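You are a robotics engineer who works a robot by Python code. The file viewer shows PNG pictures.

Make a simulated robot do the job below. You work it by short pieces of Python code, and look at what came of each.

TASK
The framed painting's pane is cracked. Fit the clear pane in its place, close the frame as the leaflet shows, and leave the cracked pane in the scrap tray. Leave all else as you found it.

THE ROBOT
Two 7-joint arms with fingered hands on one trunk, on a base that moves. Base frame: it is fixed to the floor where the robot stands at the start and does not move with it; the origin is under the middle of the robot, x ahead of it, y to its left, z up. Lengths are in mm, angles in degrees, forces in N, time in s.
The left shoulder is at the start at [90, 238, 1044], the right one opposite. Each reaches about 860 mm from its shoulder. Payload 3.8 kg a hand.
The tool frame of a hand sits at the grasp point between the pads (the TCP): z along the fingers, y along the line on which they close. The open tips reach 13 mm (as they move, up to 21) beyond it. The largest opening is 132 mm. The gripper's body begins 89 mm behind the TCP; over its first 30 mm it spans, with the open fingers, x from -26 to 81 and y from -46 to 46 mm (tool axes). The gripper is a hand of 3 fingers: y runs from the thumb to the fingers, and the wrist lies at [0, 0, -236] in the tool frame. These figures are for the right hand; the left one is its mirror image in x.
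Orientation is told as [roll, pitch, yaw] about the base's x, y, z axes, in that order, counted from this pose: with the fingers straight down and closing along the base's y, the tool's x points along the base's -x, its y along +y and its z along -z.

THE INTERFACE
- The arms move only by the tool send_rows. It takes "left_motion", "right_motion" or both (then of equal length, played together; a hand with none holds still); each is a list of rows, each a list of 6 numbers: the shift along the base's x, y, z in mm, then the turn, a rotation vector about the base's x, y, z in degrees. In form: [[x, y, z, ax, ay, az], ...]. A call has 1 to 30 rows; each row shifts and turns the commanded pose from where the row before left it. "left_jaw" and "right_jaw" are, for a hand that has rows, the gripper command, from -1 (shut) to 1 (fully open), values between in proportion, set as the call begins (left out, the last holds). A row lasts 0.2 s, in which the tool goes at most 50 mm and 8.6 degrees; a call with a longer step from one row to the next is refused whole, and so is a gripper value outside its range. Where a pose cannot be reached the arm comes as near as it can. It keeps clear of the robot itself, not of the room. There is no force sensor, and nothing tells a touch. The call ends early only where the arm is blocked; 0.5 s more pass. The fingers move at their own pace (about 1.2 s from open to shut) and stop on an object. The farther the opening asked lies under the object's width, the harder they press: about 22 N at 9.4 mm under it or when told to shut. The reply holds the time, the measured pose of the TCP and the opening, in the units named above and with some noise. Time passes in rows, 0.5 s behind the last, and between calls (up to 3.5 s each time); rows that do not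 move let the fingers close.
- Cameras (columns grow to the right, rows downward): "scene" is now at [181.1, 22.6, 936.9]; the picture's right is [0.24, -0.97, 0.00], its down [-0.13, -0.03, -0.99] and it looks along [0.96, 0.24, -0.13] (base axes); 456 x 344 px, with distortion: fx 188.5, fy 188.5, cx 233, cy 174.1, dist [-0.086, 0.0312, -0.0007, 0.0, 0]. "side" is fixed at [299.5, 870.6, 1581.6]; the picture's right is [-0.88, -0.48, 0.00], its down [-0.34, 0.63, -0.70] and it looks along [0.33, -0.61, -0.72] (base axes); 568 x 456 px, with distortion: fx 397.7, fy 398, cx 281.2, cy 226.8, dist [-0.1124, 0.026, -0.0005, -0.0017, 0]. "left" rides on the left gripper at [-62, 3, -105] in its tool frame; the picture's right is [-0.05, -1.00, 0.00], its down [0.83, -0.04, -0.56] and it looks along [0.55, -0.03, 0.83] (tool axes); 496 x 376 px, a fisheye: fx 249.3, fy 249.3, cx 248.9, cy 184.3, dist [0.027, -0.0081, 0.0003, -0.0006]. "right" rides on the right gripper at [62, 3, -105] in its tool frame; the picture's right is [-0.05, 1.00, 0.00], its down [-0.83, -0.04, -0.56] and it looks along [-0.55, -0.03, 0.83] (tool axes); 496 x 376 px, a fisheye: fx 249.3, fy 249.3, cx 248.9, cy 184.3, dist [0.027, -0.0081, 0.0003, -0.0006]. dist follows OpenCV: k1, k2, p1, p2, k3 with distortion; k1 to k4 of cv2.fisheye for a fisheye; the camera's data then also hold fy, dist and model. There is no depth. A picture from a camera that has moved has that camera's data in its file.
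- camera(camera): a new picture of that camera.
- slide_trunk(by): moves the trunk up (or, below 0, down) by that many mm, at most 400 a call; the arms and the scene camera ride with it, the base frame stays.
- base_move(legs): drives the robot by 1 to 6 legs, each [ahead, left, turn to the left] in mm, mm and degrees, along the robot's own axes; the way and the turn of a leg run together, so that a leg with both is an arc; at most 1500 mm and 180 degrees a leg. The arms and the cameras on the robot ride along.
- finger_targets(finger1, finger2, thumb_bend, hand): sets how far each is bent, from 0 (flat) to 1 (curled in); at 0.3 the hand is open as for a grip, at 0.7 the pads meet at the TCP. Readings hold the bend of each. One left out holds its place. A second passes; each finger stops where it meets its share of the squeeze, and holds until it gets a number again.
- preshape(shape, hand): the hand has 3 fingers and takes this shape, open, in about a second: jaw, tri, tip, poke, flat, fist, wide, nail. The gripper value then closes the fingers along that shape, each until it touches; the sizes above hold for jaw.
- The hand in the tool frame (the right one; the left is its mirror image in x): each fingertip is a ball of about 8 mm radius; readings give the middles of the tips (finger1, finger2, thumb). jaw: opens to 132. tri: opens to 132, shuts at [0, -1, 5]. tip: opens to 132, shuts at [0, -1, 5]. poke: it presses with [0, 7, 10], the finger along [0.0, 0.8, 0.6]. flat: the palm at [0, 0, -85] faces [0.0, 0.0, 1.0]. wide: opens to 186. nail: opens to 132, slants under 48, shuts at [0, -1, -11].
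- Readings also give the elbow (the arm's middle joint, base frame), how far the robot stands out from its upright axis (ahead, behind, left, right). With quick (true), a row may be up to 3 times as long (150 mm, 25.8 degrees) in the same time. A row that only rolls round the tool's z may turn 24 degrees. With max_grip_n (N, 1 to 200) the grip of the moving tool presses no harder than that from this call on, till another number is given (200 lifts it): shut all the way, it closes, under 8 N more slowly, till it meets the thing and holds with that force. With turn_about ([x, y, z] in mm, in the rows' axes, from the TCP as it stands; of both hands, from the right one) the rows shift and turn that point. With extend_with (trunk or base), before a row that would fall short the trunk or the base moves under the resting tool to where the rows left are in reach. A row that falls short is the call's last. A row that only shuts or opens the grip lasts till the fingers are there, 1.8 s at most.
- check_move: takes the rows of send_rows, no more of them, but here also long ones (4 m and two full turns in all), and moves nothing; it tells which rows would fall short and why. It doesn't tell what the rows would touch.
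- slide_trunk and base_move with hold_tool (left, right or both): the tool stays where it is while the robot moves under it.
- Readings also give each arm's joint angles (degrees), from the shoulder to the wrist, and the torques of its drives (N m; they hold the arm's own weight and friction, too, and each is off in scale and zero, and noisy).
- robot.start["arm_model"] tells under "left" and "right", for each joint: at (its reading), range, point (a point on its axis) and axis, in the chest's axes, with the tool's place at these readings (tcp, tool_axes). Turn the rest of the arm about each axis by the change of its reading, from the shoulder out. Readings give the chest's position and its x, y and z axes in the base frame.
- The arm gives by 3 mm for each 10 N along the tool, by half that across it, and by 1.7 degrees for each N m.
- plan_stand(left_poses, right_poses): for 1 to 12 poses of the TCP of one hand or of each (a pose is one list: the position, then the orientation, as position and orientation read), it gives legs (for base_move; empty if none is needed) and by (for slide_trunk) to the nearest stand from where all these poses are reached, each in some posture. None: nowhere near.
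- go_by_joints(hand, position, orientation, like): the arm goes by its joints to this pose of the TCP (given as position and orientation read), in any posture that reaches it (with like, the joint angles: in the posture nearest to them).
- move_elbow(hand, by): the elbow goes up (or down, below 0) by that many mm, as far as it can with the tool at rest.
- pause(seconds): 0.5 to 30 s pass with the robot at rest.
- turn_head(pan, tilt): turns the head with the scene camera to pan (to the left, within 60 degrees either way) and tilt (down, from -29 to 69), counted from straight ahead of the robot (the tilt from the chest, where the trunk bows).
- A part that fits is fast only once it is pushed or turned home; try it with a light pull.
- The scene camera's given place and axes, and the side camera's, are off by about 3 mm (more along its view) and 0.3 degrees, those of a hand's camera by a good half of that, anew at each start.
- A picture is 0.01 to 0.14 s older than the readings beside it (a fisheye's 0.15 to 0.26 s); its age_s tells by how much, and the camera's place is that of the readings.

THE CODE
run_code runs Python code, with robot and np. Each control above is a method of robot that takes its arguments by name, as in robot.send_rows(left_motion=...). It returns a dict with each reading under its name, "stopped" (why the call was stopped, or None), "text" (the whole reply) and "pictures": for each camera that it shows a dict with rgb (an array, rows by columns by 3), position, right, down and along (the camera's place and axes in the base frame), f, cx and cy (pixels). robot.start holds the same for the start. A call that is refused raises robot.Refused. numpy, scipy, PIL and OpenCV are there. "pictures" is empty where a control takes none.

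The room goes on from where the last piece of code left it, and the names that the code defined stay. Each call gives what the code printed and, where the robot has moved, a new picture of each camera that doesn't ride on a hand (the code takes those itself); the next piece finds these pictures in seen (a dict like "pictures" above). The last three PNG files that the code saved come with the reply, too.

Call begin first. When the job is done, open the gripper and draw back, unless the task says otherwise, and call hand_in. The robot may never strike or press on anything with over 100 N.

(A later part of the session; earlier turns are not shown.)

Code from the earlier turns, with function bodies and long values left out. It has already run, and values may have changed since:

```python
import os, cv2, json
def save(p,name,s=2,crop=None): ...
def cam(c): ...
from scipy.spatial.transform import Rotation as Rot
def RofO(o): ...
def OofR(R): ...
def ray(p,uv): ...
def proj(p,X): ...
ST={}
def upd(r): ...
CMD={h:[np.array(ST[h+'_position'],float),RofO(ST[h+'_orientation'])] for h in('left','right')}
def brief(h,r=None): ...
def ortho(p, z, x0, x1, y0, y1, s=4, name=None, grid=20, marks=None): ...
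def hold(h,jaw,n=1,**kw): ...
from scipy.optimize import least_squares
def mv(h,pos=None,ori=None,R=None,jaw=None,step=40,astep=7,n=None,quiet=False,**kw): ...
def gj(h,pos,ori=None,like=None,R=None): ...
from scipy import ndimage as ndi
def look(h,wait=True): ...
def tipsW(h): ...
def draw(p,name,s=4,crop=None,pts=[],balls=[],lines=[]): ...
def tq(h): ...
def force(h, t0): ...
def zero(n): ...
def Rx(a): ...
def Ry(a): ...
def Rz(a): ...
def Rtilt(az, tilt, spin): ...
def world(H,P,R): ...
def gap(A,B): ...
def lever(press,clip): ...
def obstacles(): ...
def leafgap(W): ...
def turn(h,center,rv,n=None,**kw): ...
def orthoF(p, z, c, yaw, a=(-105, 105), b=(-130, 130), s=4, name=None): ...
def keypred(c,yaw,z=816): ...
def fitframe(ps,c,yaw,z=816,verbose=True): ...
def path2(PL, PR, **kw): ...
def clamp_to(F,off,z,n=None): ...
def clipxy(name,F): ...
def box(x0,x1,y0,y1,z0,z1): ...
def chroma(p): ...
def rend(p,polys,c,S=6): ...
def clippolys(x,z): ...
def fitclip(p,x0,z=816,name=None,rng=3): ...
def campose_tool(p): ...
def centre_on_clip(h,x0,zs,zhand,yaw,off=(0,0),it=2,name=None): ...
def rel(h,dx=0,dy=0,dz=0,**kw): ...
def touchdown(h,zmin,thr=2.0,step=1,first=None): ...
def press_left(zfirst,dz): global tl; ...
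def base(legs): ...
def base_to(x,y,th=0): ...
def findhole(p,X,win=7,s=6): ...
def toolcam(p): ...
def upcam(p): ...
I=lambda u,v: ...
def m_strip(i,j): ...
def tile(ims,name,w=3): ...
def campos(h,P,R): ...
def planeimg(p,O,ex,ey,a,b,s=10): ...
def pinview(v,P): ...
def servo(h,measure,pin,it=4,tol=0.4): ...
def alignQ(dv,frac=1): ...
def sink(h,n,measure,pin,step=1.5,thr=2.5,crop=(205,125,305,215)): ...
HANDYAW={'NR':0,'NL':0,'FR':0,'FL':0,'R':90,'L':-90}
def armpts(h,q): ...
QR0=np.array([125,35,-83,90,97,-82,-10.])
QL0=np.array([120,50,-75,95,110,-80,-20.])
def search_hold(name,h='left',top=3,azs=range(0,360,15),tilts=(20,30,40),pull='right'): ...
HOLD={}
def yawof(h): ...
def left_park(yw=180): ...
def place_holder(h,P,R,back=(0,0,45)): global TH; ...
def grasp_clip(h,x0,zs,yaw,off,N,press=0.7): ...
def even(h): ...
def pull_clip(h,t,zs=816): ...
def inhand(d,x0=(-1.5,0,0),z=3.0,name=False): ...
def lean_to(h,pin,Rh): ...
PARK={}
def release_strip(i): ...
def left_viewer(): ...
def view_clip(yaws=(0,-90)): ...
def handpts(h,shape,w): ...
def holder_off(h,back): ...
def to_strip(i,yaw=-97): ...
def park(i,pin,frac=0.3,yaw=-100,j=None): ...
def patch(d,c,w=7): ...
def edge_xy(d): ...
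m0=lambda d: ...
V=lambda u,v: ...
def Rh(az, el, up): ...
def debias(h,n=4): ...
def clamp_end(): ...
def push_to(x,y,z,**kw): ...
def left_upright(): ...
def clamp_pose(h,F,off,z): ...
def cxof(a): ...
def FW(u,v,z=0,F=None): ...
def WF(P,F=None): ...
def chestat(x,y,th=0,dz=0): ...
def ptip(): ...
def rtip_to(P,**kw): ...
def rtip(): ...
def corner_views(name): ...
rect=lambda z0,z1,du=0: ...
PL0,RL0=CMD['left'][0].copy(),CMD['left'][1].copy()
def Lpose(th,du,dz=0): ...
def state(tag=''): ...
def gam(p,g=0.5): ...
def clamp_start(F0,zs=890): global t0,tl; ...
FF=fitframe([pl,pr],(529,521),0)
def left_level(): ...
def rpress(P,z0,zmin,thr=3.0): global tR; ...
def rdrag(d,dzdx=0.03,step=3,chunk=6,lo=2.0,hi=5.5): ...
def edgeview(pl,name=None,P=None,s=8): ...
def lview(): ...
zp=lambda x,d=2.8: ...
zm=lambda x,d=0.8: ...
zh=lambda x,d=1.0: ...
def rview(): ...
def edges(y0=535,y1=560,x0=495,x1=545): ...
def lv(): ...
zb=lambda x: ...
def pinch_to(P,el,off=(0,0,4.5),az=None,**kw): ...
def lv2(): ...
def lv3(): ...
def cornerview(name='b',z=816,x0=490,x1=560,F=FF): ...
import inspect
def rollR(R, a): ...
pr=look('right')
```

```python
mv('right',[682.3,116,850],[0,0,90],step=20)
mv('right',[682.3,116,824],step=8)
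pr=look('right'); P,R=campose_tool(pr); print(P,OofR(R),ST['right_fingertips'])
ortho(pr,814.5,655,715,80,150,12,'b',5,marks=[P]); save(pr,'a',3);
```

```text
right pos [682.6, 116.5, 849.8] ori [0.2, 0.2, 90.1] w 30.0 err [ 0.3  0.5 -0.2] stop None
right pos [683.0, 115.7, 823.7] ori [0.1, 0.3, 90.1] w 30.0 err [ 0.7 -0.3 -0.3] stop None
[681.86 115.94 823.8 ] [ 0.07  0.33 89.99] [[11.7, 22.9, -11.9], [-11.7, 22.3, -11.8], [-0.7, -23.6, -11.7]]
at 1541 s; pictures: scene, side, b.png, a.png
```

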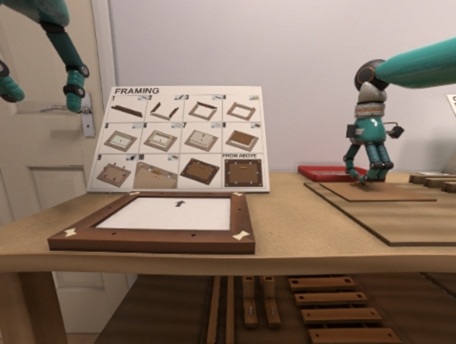

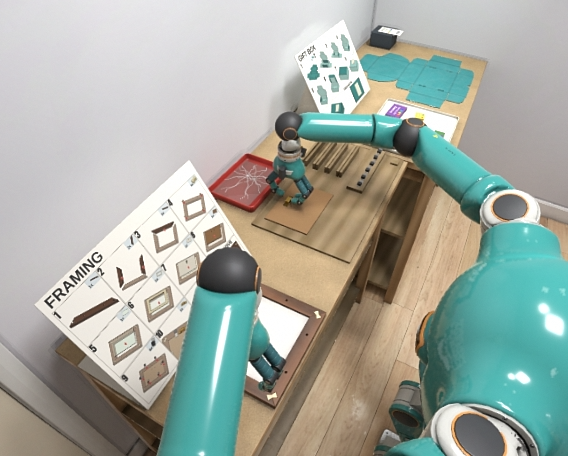

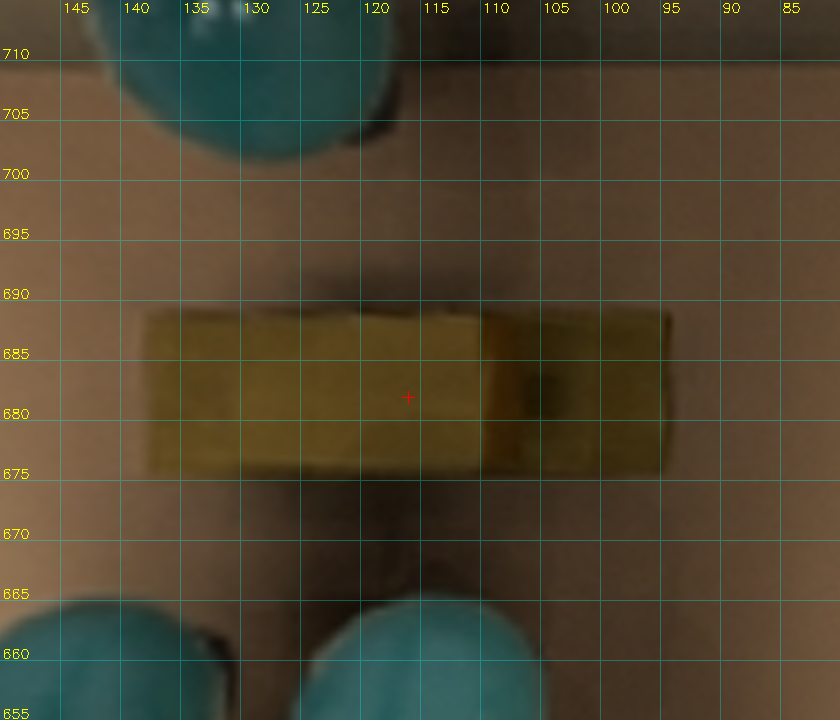

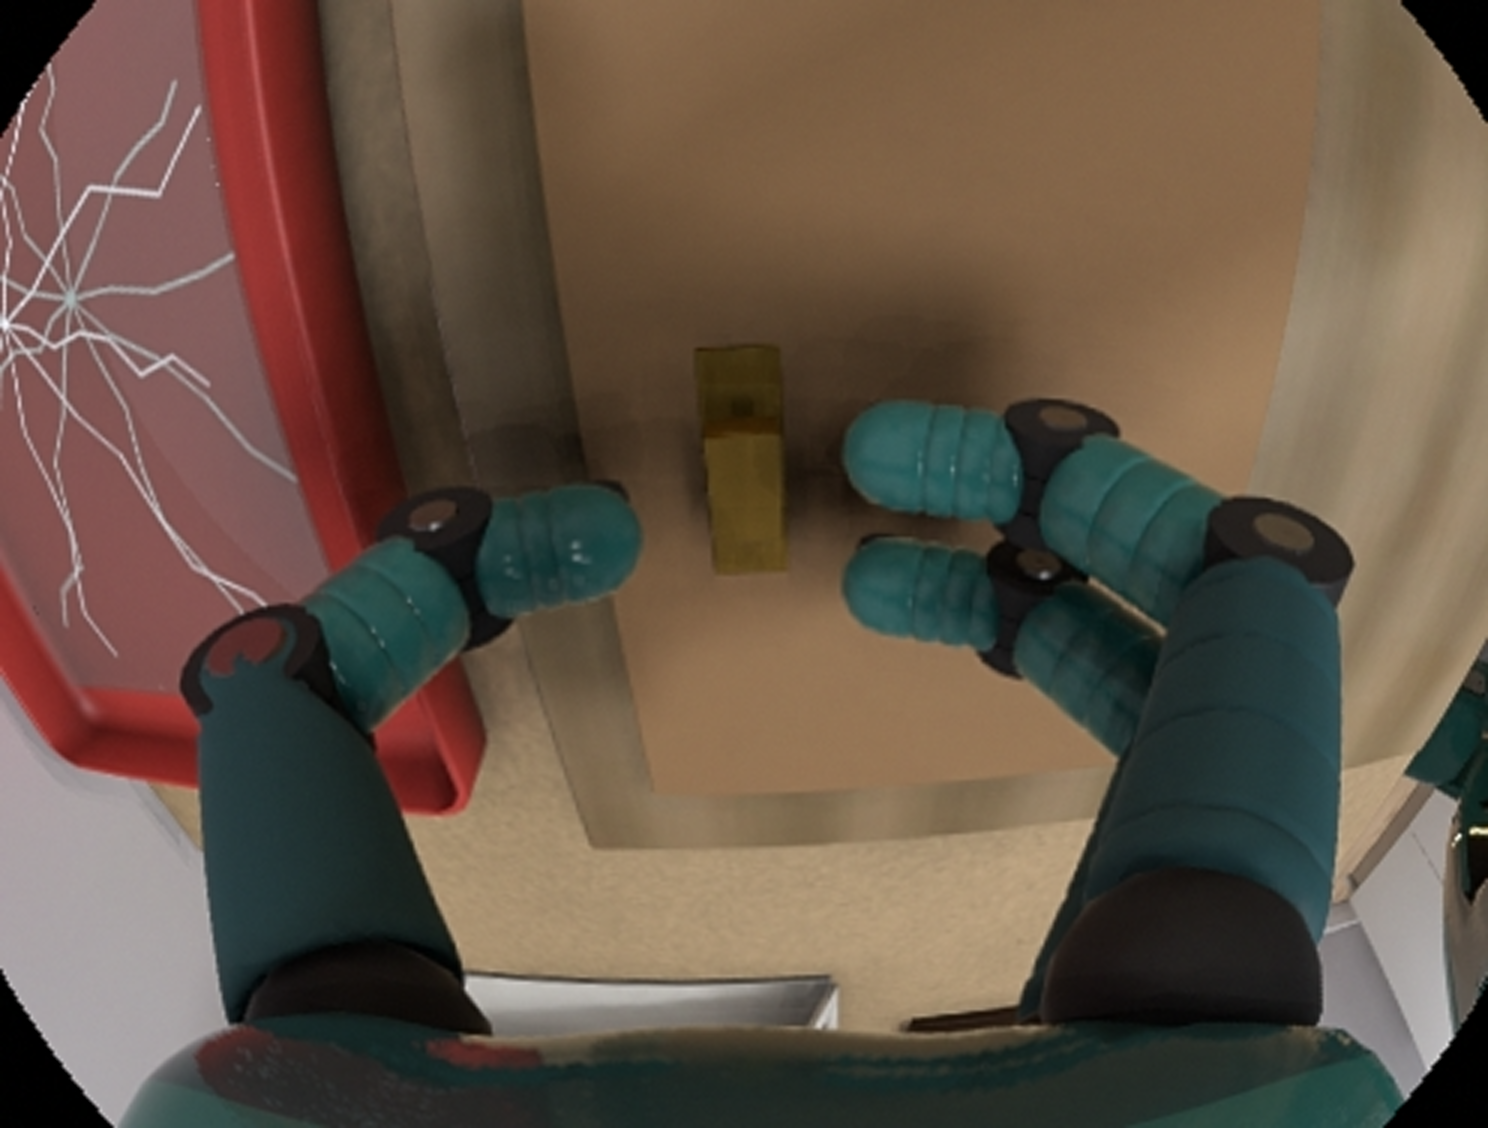

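```python
rel('right',dx=0.3)
t_=touchdown('right',808,thr=2.0,first=813.5)
hold('right',-1,3,max_grip_n=10); print(ST['right_width'],ST['right_fingertips'])
pr0=look('right')
rel('right',dz=4,step=2); rel('right',dz=20,step=5); print(ST['right_width'],ST['right_fingertips'],force('right',t_))
pr=look('right'); tile([draw(pr0,None,2),draw(pr,None,2)],'a',2)
save(cam('scene'),'b',6,(290,130,456,240))
```

```text
z 812.5 read 812.7 f -0.5
  z 811.5 read 810.7 f 0.4
  z 810.5 read 810.4 f -0.5
  z 809.5 read 809.9 f -1.7
  z 808.5 read 808.9 f -3.8
11.6 [[11.9, 13.1, -11.3], [-11.9, 12.6, -10.5], [0.8, -14.8, -12.3]]
7.6 [[11.5, 10.8, -10.6], [-11.8, 11.1, -10.7], [0.4, -14.5, -12.5]] [ 0.36 -0.41  0.62]
at 1548 s; pictures: scene, side, a.png, b.png
```

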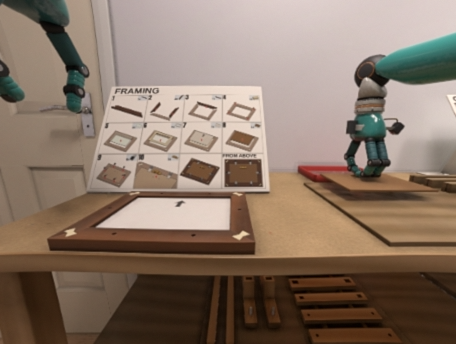

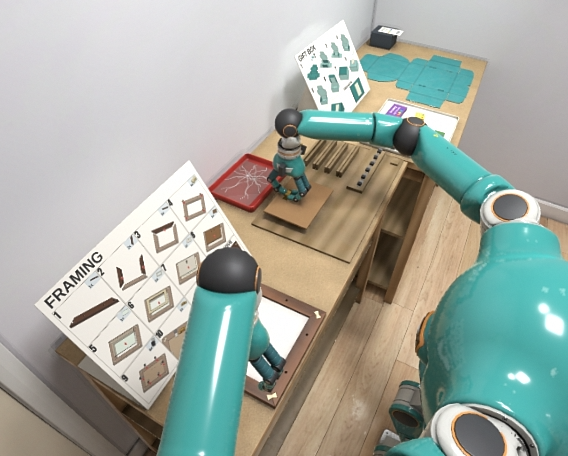

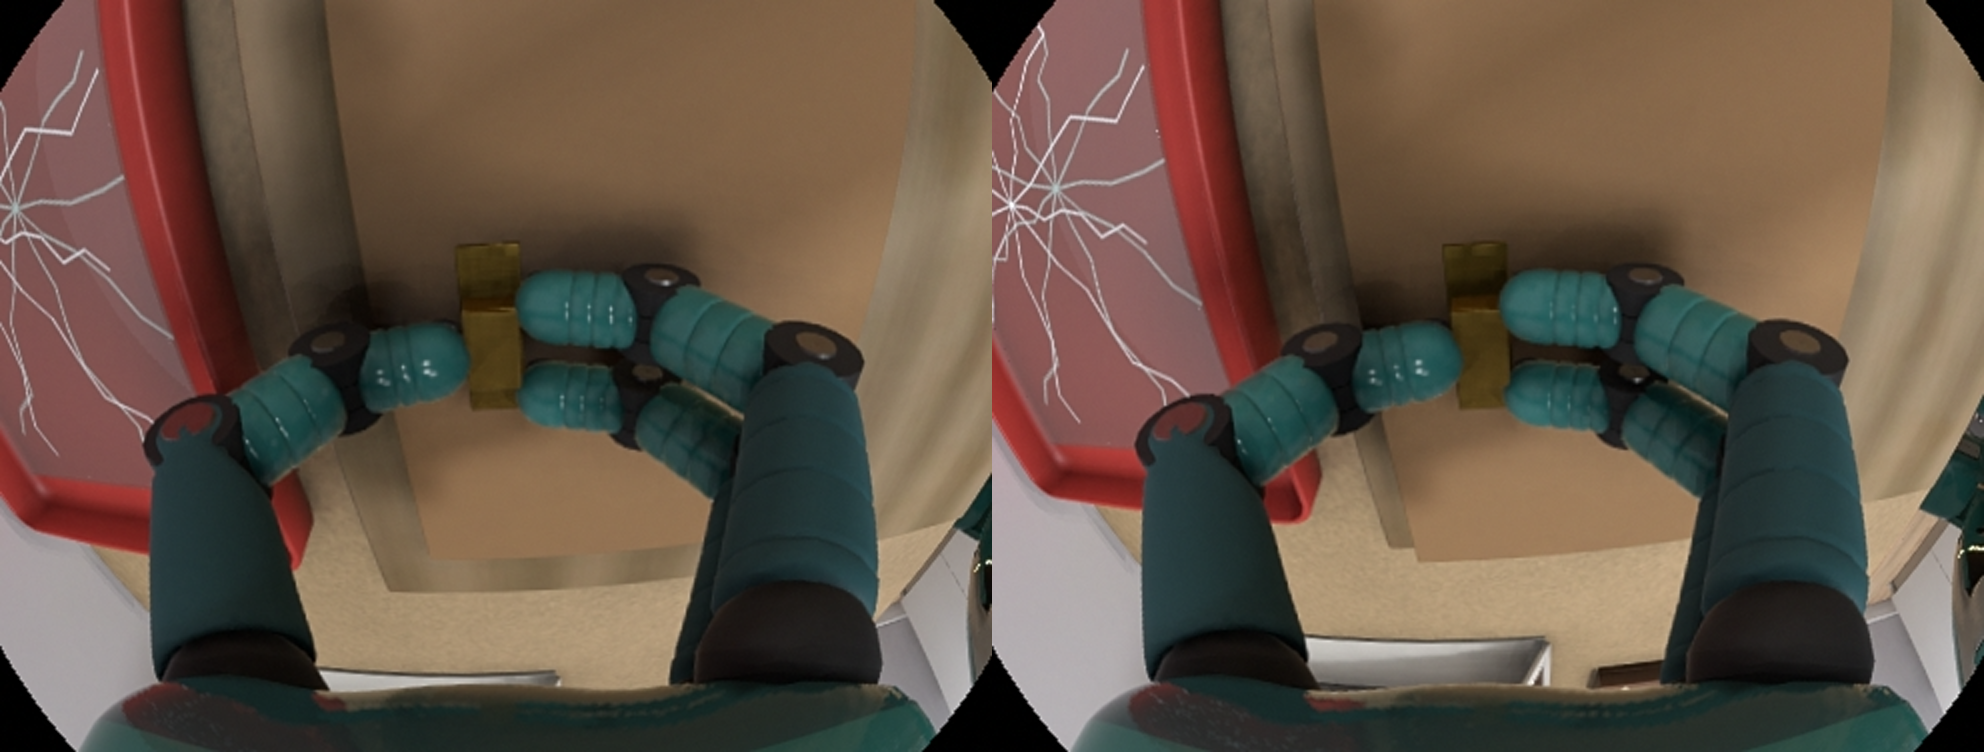

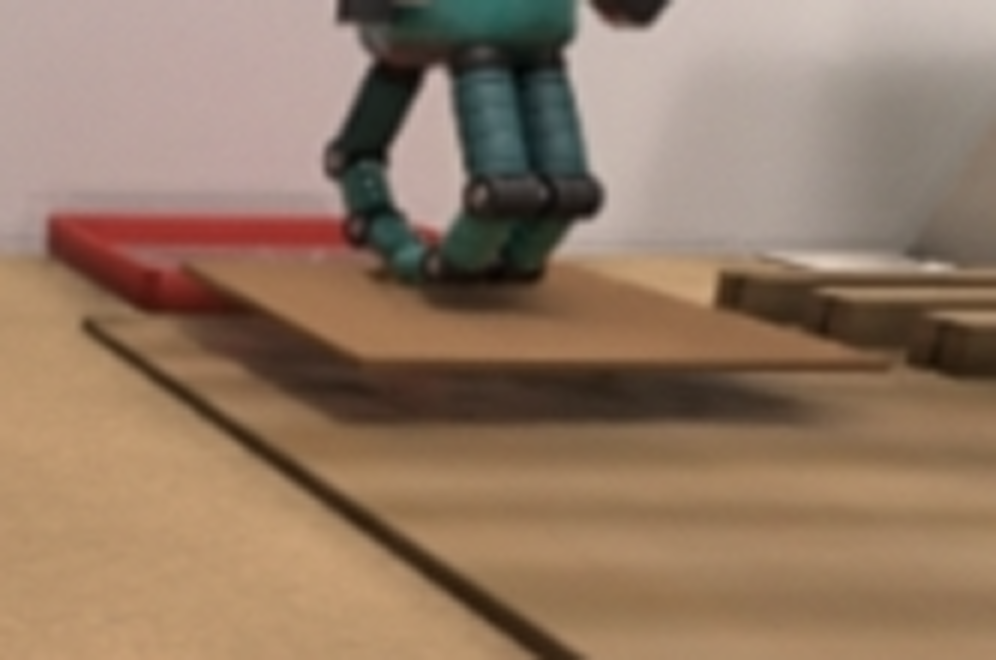

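```python
mv('right',[672,116,850],step=6,quiet=True)
mv('right',[563,150,850],step=15,quiet=True)
mv('right',[563,521,850],step=20)
mv('right',[563,521,835],step=5); print(ST['right_width'],ST['right_fingertips'])
WR=world(handpts('right','nail',10),*CMD['right'])
for P_ in ([470,650,900],[460,640,890],[450,640,880]):
    print(gap(WR,world(handpts('left','jaw',132),P_,RofO([0,0,90]))))
mv('left',[460,645,900],[0,0,90],jaw=1,step=20)
pr=look('right');pl=look('left',False); save(pr,'a',3); save(pl,'b',3)
```

```text
right pos [564.0, 521.5, 851.5] ori [0.2, 0.2, 89.9] w 7.4 err [1.  0.5 1.5] stop None
right pos [563.1, 521.5, 835.1] ori [0.1, 0.2, 89.9] w 7.4 err [0.1 0.5 0.1] stop None
7.4 [[11.5, 10.8, -10.6], [-11.8, 11.1, -10.7], [0.3, -15.3, -12.3]]
81.4
79.5
82.8
left pos [460.5, 645.5, 899.0] ori [0.2, 0.1, 90.1] w 132.1 err [ 0.5  0.5 -1. ] stop None
at 1558 s; pictures: scene, side, a.png, b.png
```

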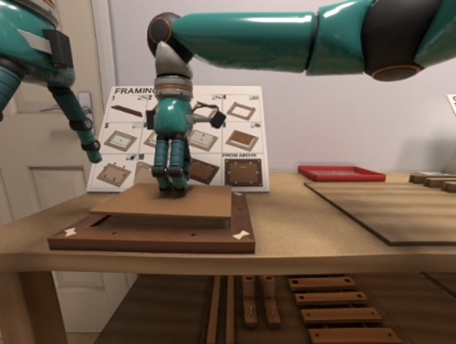

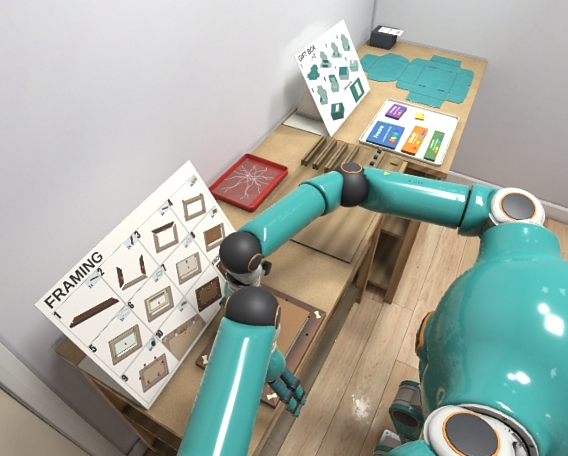

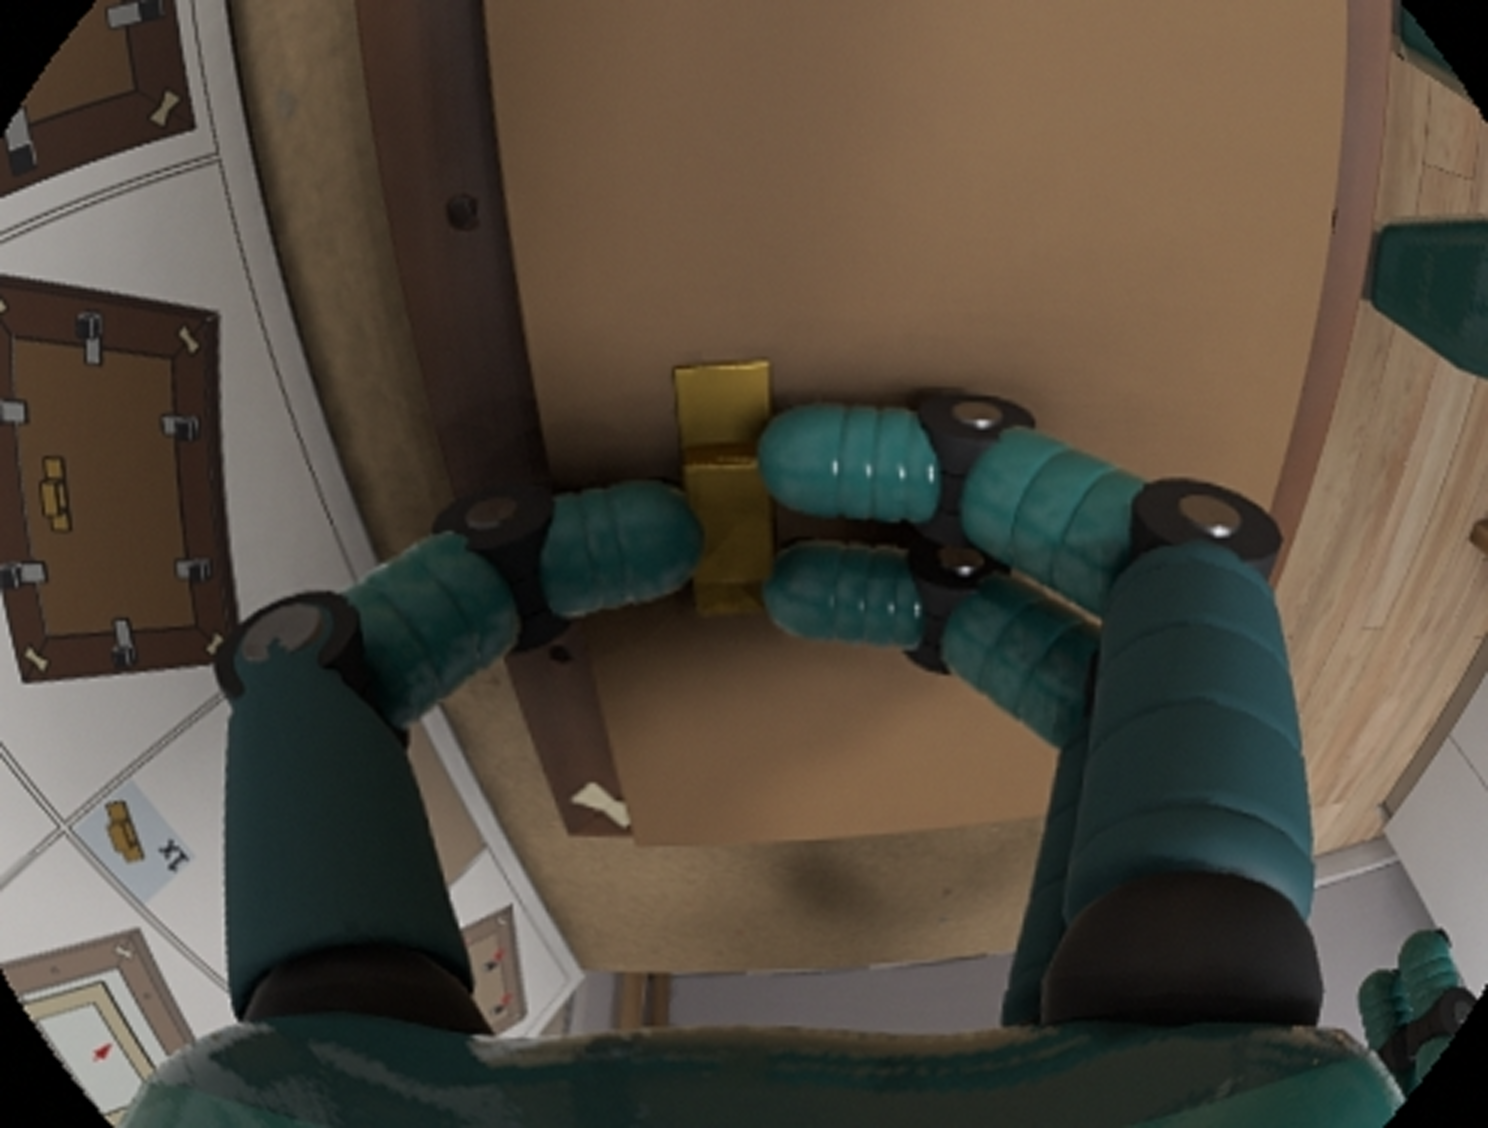

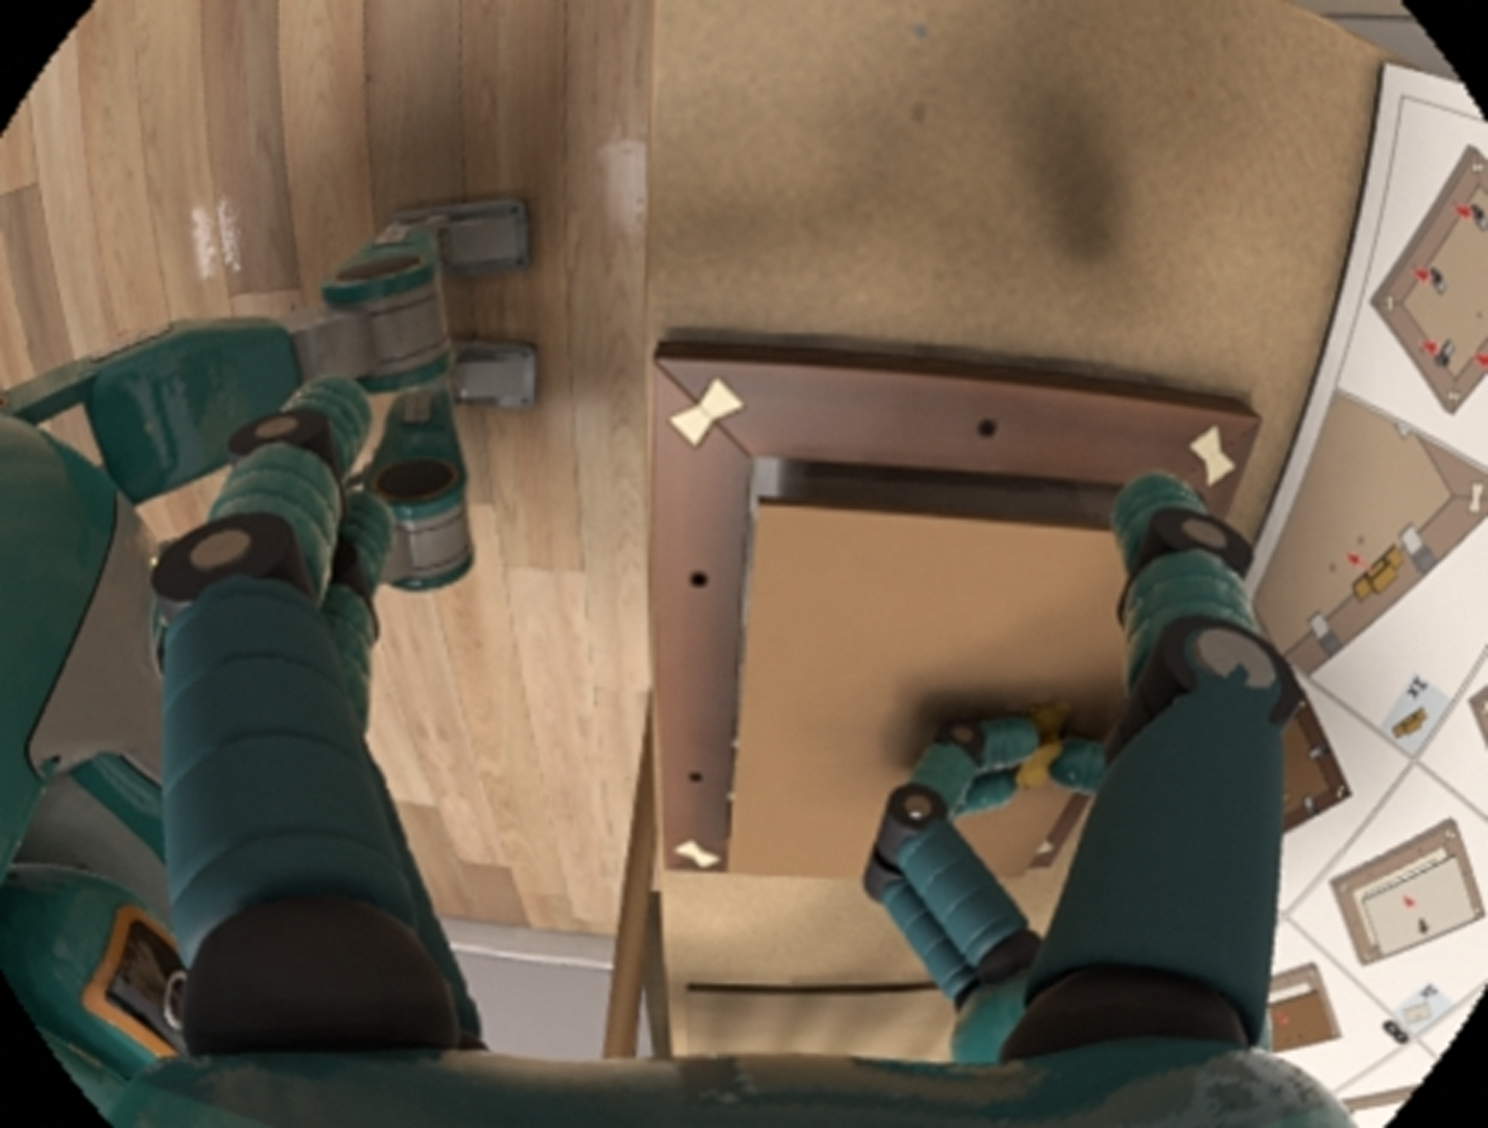

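```python
def Rback(q): return Rot.from_euler('zyx',[q[3],q[4],q[5]],degrees=True).as_matrix()
BW,BL=64.8,89.8
BEDGE={'near':((-BW,-BL),(-BW,BL),(-1,0)),'far':((BW,-BL),(BW,BL),(1,0)),'left':((-BW,BL),(BW,BL),(0,1)),'right':((-BW,-BL),(BW,-BL),(0,-1))}
def edgepts(p,q,e,win=4.0,n=36):
    a_,b_,nn=[np.r_[v,0.] for v in BEDGE[e]];Rq=Rback(q);out=[]
    im=cv2.GaussianBlur(p['rgb'].astype(np.float32),(0,0),0.5);_,teal=chroma(p);teal=ndi.binary_dilation(teal,iterations=4)
    ss=np.arange(-win-2,win+2.01,0.2)
    for t in np.linspace(.03,.97,n):
        P=q[:3]+((a_*(1-t)+b_*t)[None]+ss[:,None]*nn)@Rq.T;uv=proj(p,P)
        if uv[:,0].min()<3 or uv[:,1].min()<3 or uv[:,0].max()>492 or uv[:,1].max()>335: continue
        if teal[np.round(uv[:,1]).astype(int),np.round(uv[:,0]).astype(int)].any(): continue
        c=cv2.remap(im,uv[:,0][None].astype(np.float32),uv[:,1][None].astype(np.float32),cv2.INTER_LINEAR)[0]
        ins=c[:6].mean(0)
        if not(1.55<ins[0]/ins[2]<2.3 and ins[0]>85 and 1.2<ins[0]/ins[1]<1.5): continue
        d=np.linalg.norm(ndi.gaussian_filter1d(c,2,axis=0,order=1),axis=1);d[:8]=0;d[-8:]=0
        if d.max()<1.2: continue
        k=np.argmax(d>0.6*d.max())
        while d[k+1]>d[k]:k+=1
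        out.append(uv[k])
    return np.array(out).reshape(-1,2)
def fitback(pics,q0,use,win=4.0,show=None,fix=None):
    q=np.array(q0,float)
    for it in range(3):
        obs=[(p,e,edgepts(p,q,e,win if it==0 else 2.5)) for p,es in zip(pics,use) for e in es];obs=[o for o in obs if len(o[2])]
        def f(z):
            Rq=Rback(z);r=[]
            for p,e,uv in obs:
                A=z[:3]+Rq@np.r_[BEDGE[e][0],0];B=z[:3]+Rq@np.r_[BEDGE[e][1],0];o=np.array(p['position']);nn=np.cross(A-o,B-o);nn/=np.linalg.norm(nn)
                d=ray(p,uv);d/=np.linalg.norm(d,axis=1)[:,None];r.append(d@nn*250)
            return np.r_[np.concatenate(r),0.02*(z-np.array(q0))]
        s=least_squares(f,q,loss='soft_l1',f_scale=.3);q=s.x
    print('back',q,'rms %.2f'%np.sqrt(np.median(s.fun**2)),[(o[0]['hand'][0],o[1],len(o[2])) for o in obs])
    C={k:q[:3]+Rback(q)@[sx*BW,sy*BL,0] for k,(sx,sy) in dict(NL=(-1,1),NR=(-1,-1),FL=(1,1),FR=(1,-1)).items()}
    print({k:v.round(1) for k,v in C.items()})
    if show:
        tile([draw(p,None,2,lines=[[C['NL'],C['NR'],C['FR'],C['FL'],C['NL']]]) for p in pics],show,len(pics))
    return q
qB=fitback([pl,pr],[529,521,835,0,-2,0],[('near','left','far'),('near','left','far')],6,'a')
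print(fitframe([pl],FF[:2],FF[2]),fitframe([pr],FF[:2],FF[2]))
```

```text
back [527.76 519.78 836.68  -0.18  -1.4    1.29] rms 0.19 [('l', 'near', 36), ('l', 'left', 27), ('l', 'far', 12), ('r', 'near', 18), ('r', 'left', 24), ('r', 'far', 18)]
{'NL': array([463.3, 609.8, 837.1]), 'NR': array([462.7, 430.2, 833.1]), 'FL': array([592.8, 609.3, 840.3]), 'FR': array([592.3, 429.8, 836.2])}
frame [528.15 521.93   0.13] n 3 res [-0.   0.2  0.  -0.3  0.   0. ]
frame [528.12 520.76  -0.05] n 1 res [0. 0.]
[528.15 521.93   0.13] [528.12 520.76  -0.05]
at 1558 s; pictures: a.png
```

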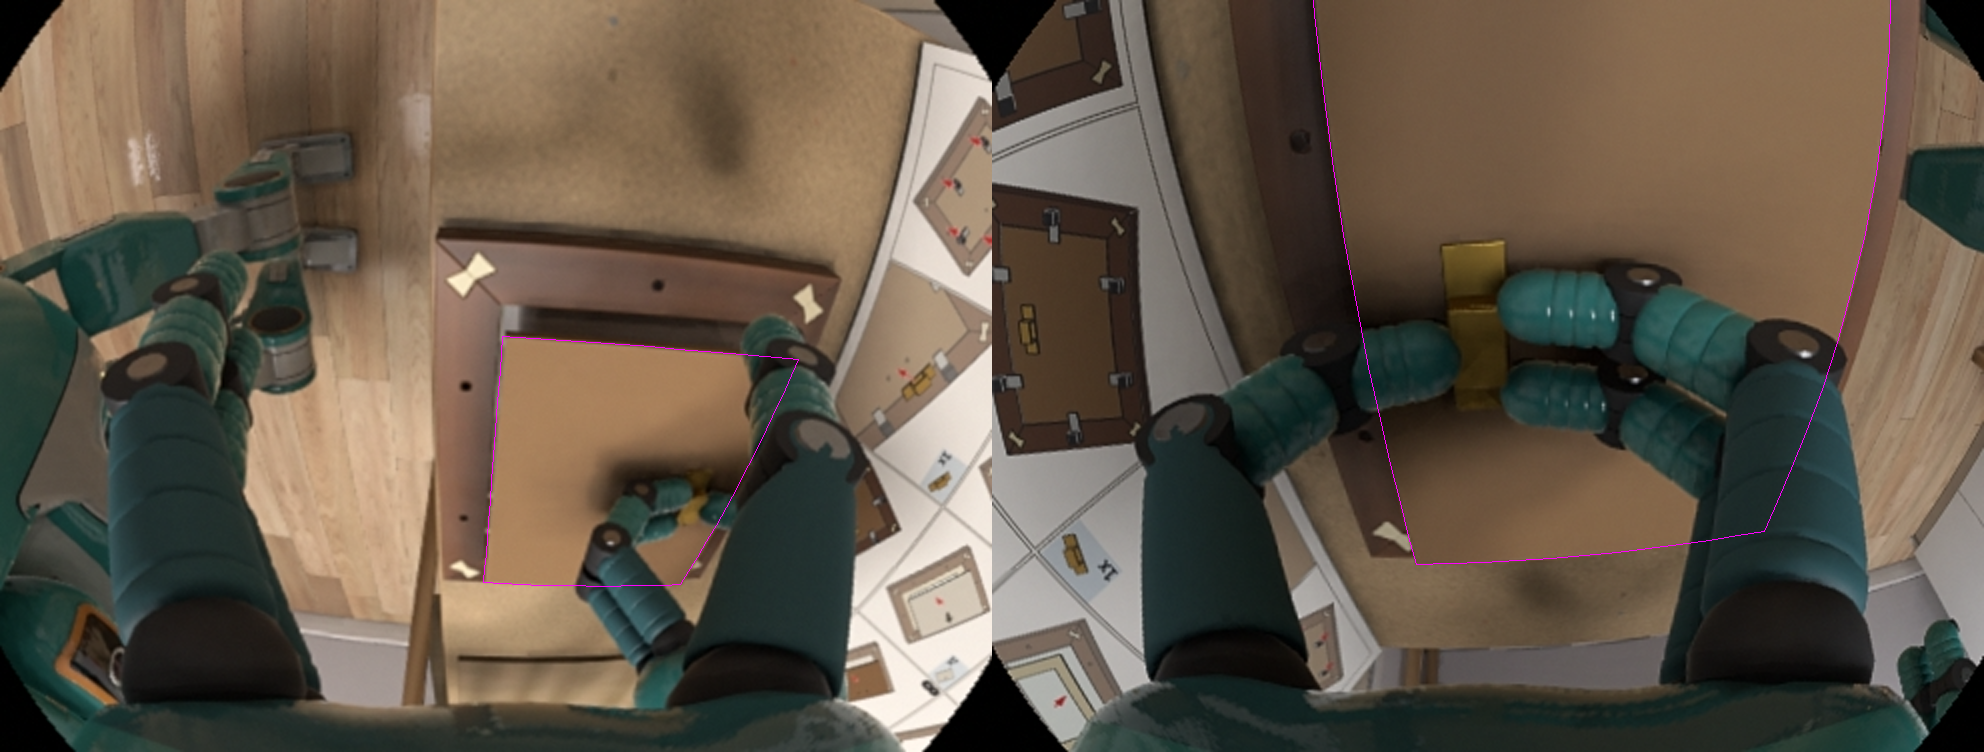

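```python
FB=np.array([528.15,521.5,0.22])
turn('right',qB[:3],[0,0,0.4],n=1)
rel('right',dx=0.4+1.5,dy=1.7+1.5,dz=-10,step=4)
tq0=tq('right')
rel('right',dz=-4.5,step=2); print(force('right',tq0))
pr=look('right');pl=look('left',False)
qB=fitback([pl,pr],qB+[1.9,3.2,-14.5,0.4,0,0],[('near','left','far'),('near','left','far')],4,'a')
print(fitframe([pl],FF[:2],FF[2]),fitframe([pr],FF[:2],FF[2]))
ortho(pl,817,430,630,400,645,5,'b',10);
```

```text
[-0.18  0.49 -0.42]
back [529.89 523.75 822.69   0.51  -1.9    1.27] rms 0.32 [('l', 'near', 36), ('l', 'left', 29), ('l', 'far', 12), ('r', 'near', 18), ('r', 'left', 27), ('r', 'far', 18)]
{'NL': array([464.3, 613. , 822.5]), 'NR': array([465.9, 433.4, 818.6]), 'FL': array([593.8, 614.1, 826.8]), 'FR': array([595.5, 434.5, 822.9])}
frame [528.63 522.88   0.24] n 4 res [ 0.2 -0.3 -0.1 -0.   0.4  0.5 -0.5 -0.1]
frame [528.89 522.03   0.27] n 1 res [-0. -0.]
[528.63 522.88   0.24] [528.89 522.03   0.27]
at 1561 s; pictures: scene, side, a.png, b.png
```

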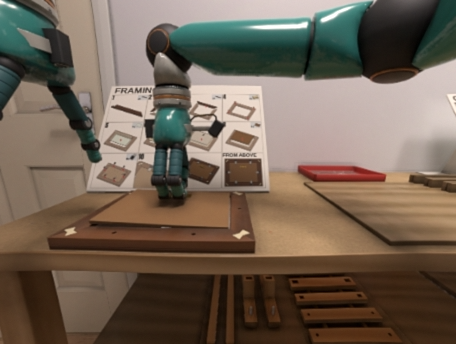

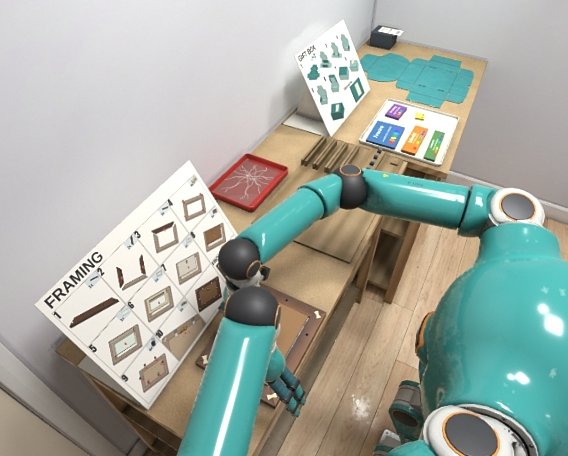

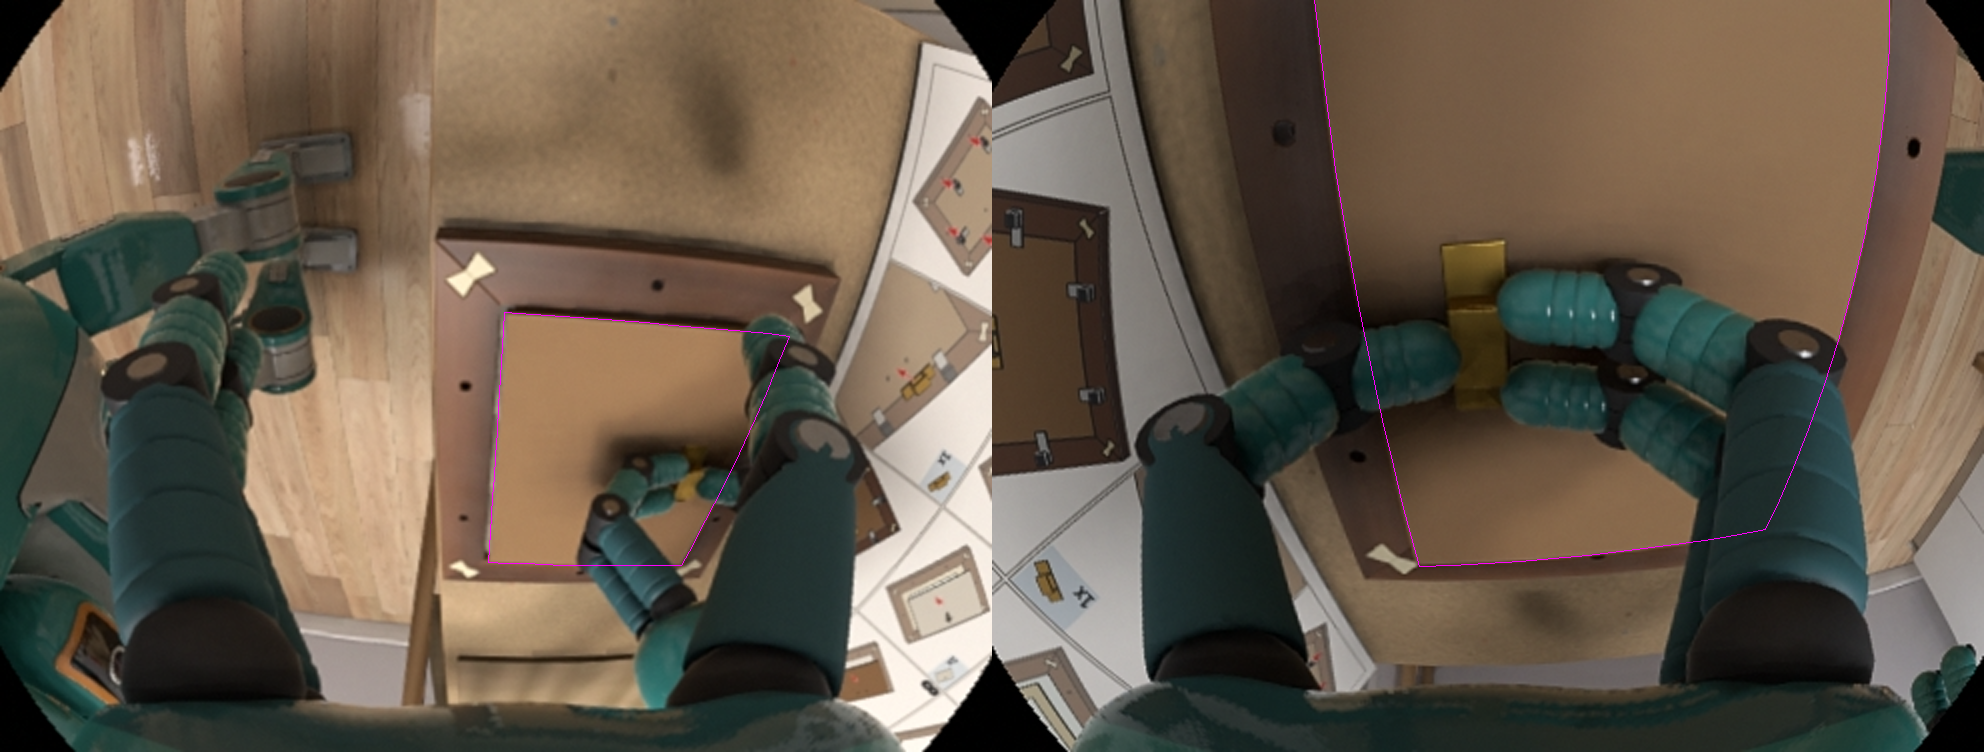

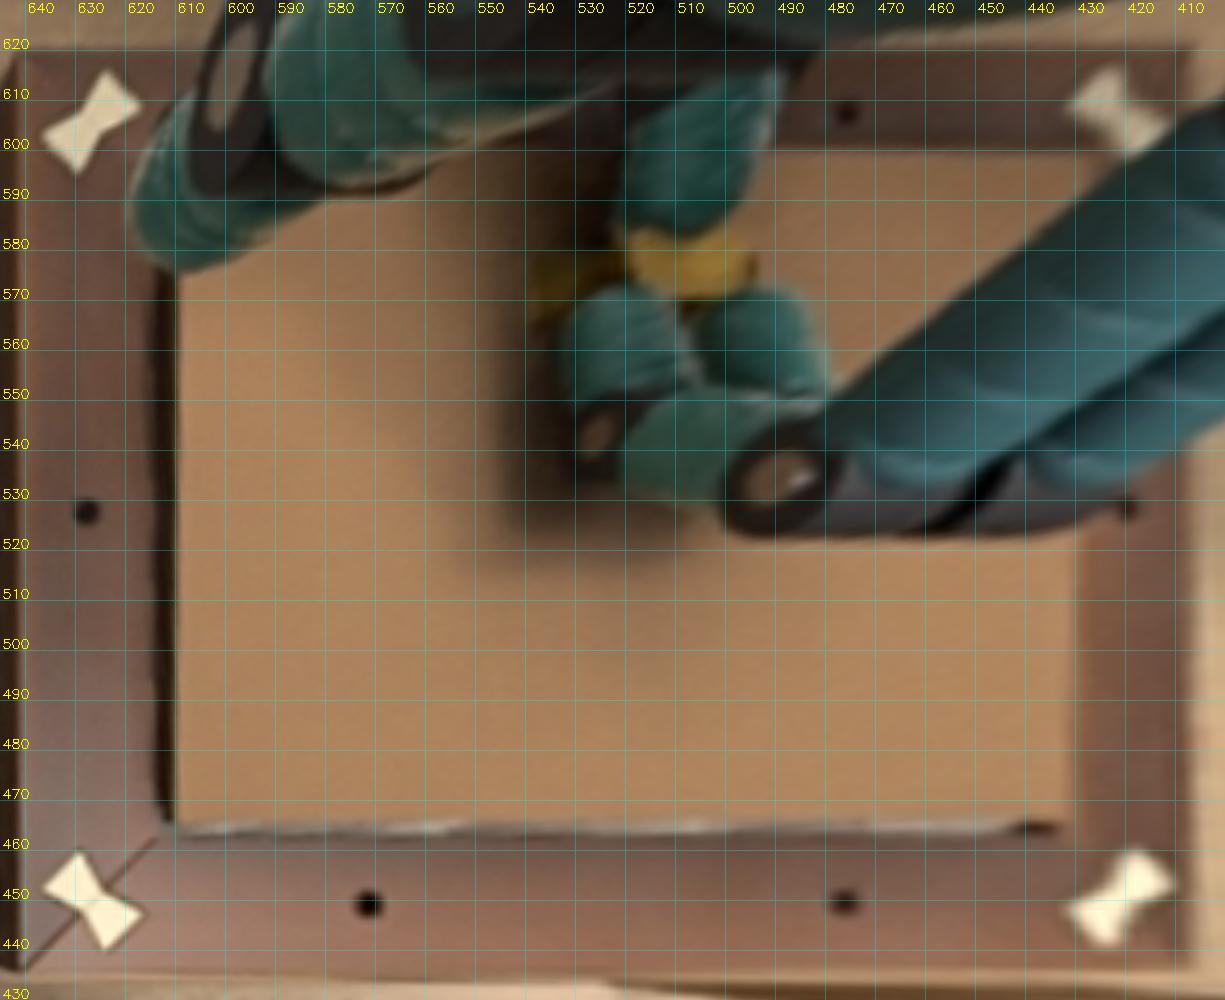

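```python
rel('right',dx=-2.1,dy=-1.4,n=2); print(force('right',tq0))
cNR=np.array([463.8,432,816])
turn('right',cNR,[-1.0,1.2,0],n=3); print(force('right',tq0))
pr=look('right');pl=look('left',False)
qB=fitback([pl,pr],[528,522.3,820,0.4,-0.7,0.3],[('near','left','far'),('near','left','far')],3,'a')
print(fitframe([pl],FF[:2],FF[2]),fitframe([pr],FF[:2],FF[2]))
ortho(pl,817,430,630,400,645,5,'b',10);
```

```text
[-0.54 -0.8   0.46]
[-0.25 -0.52  0.5 ]
back [527.67 522.51 818.2    0.12  -0.58   1.46] rms 0.24 [('l', 'near', 36), ('l', 'left', 31), ('l', 'far', 13), ('r', 'near', 18), ('r', 'left', 27), ('r', 'far', 21)]
{'NL': array([462.7, 612.2, 819.8]), 'NR': array([463.1, 432.6, 815.3]), 'FL': array([592.3, 612.4, 821.1]), 'FR': array([592.7, 432.9, 816.6])}
frame [528.6  522.65   0.24] n 4 res [ 0.3 -0.3 -0.  -0.2  0.4  0.5 -0.7 -0. ]
frame [527.61 520.29   0.23] n 1 res [-0. -0.]
[528.6  522.65   0.24] [527.61 520.29   0.23]
at 1563 s; pictures: scene, side, a.png, b.png
```

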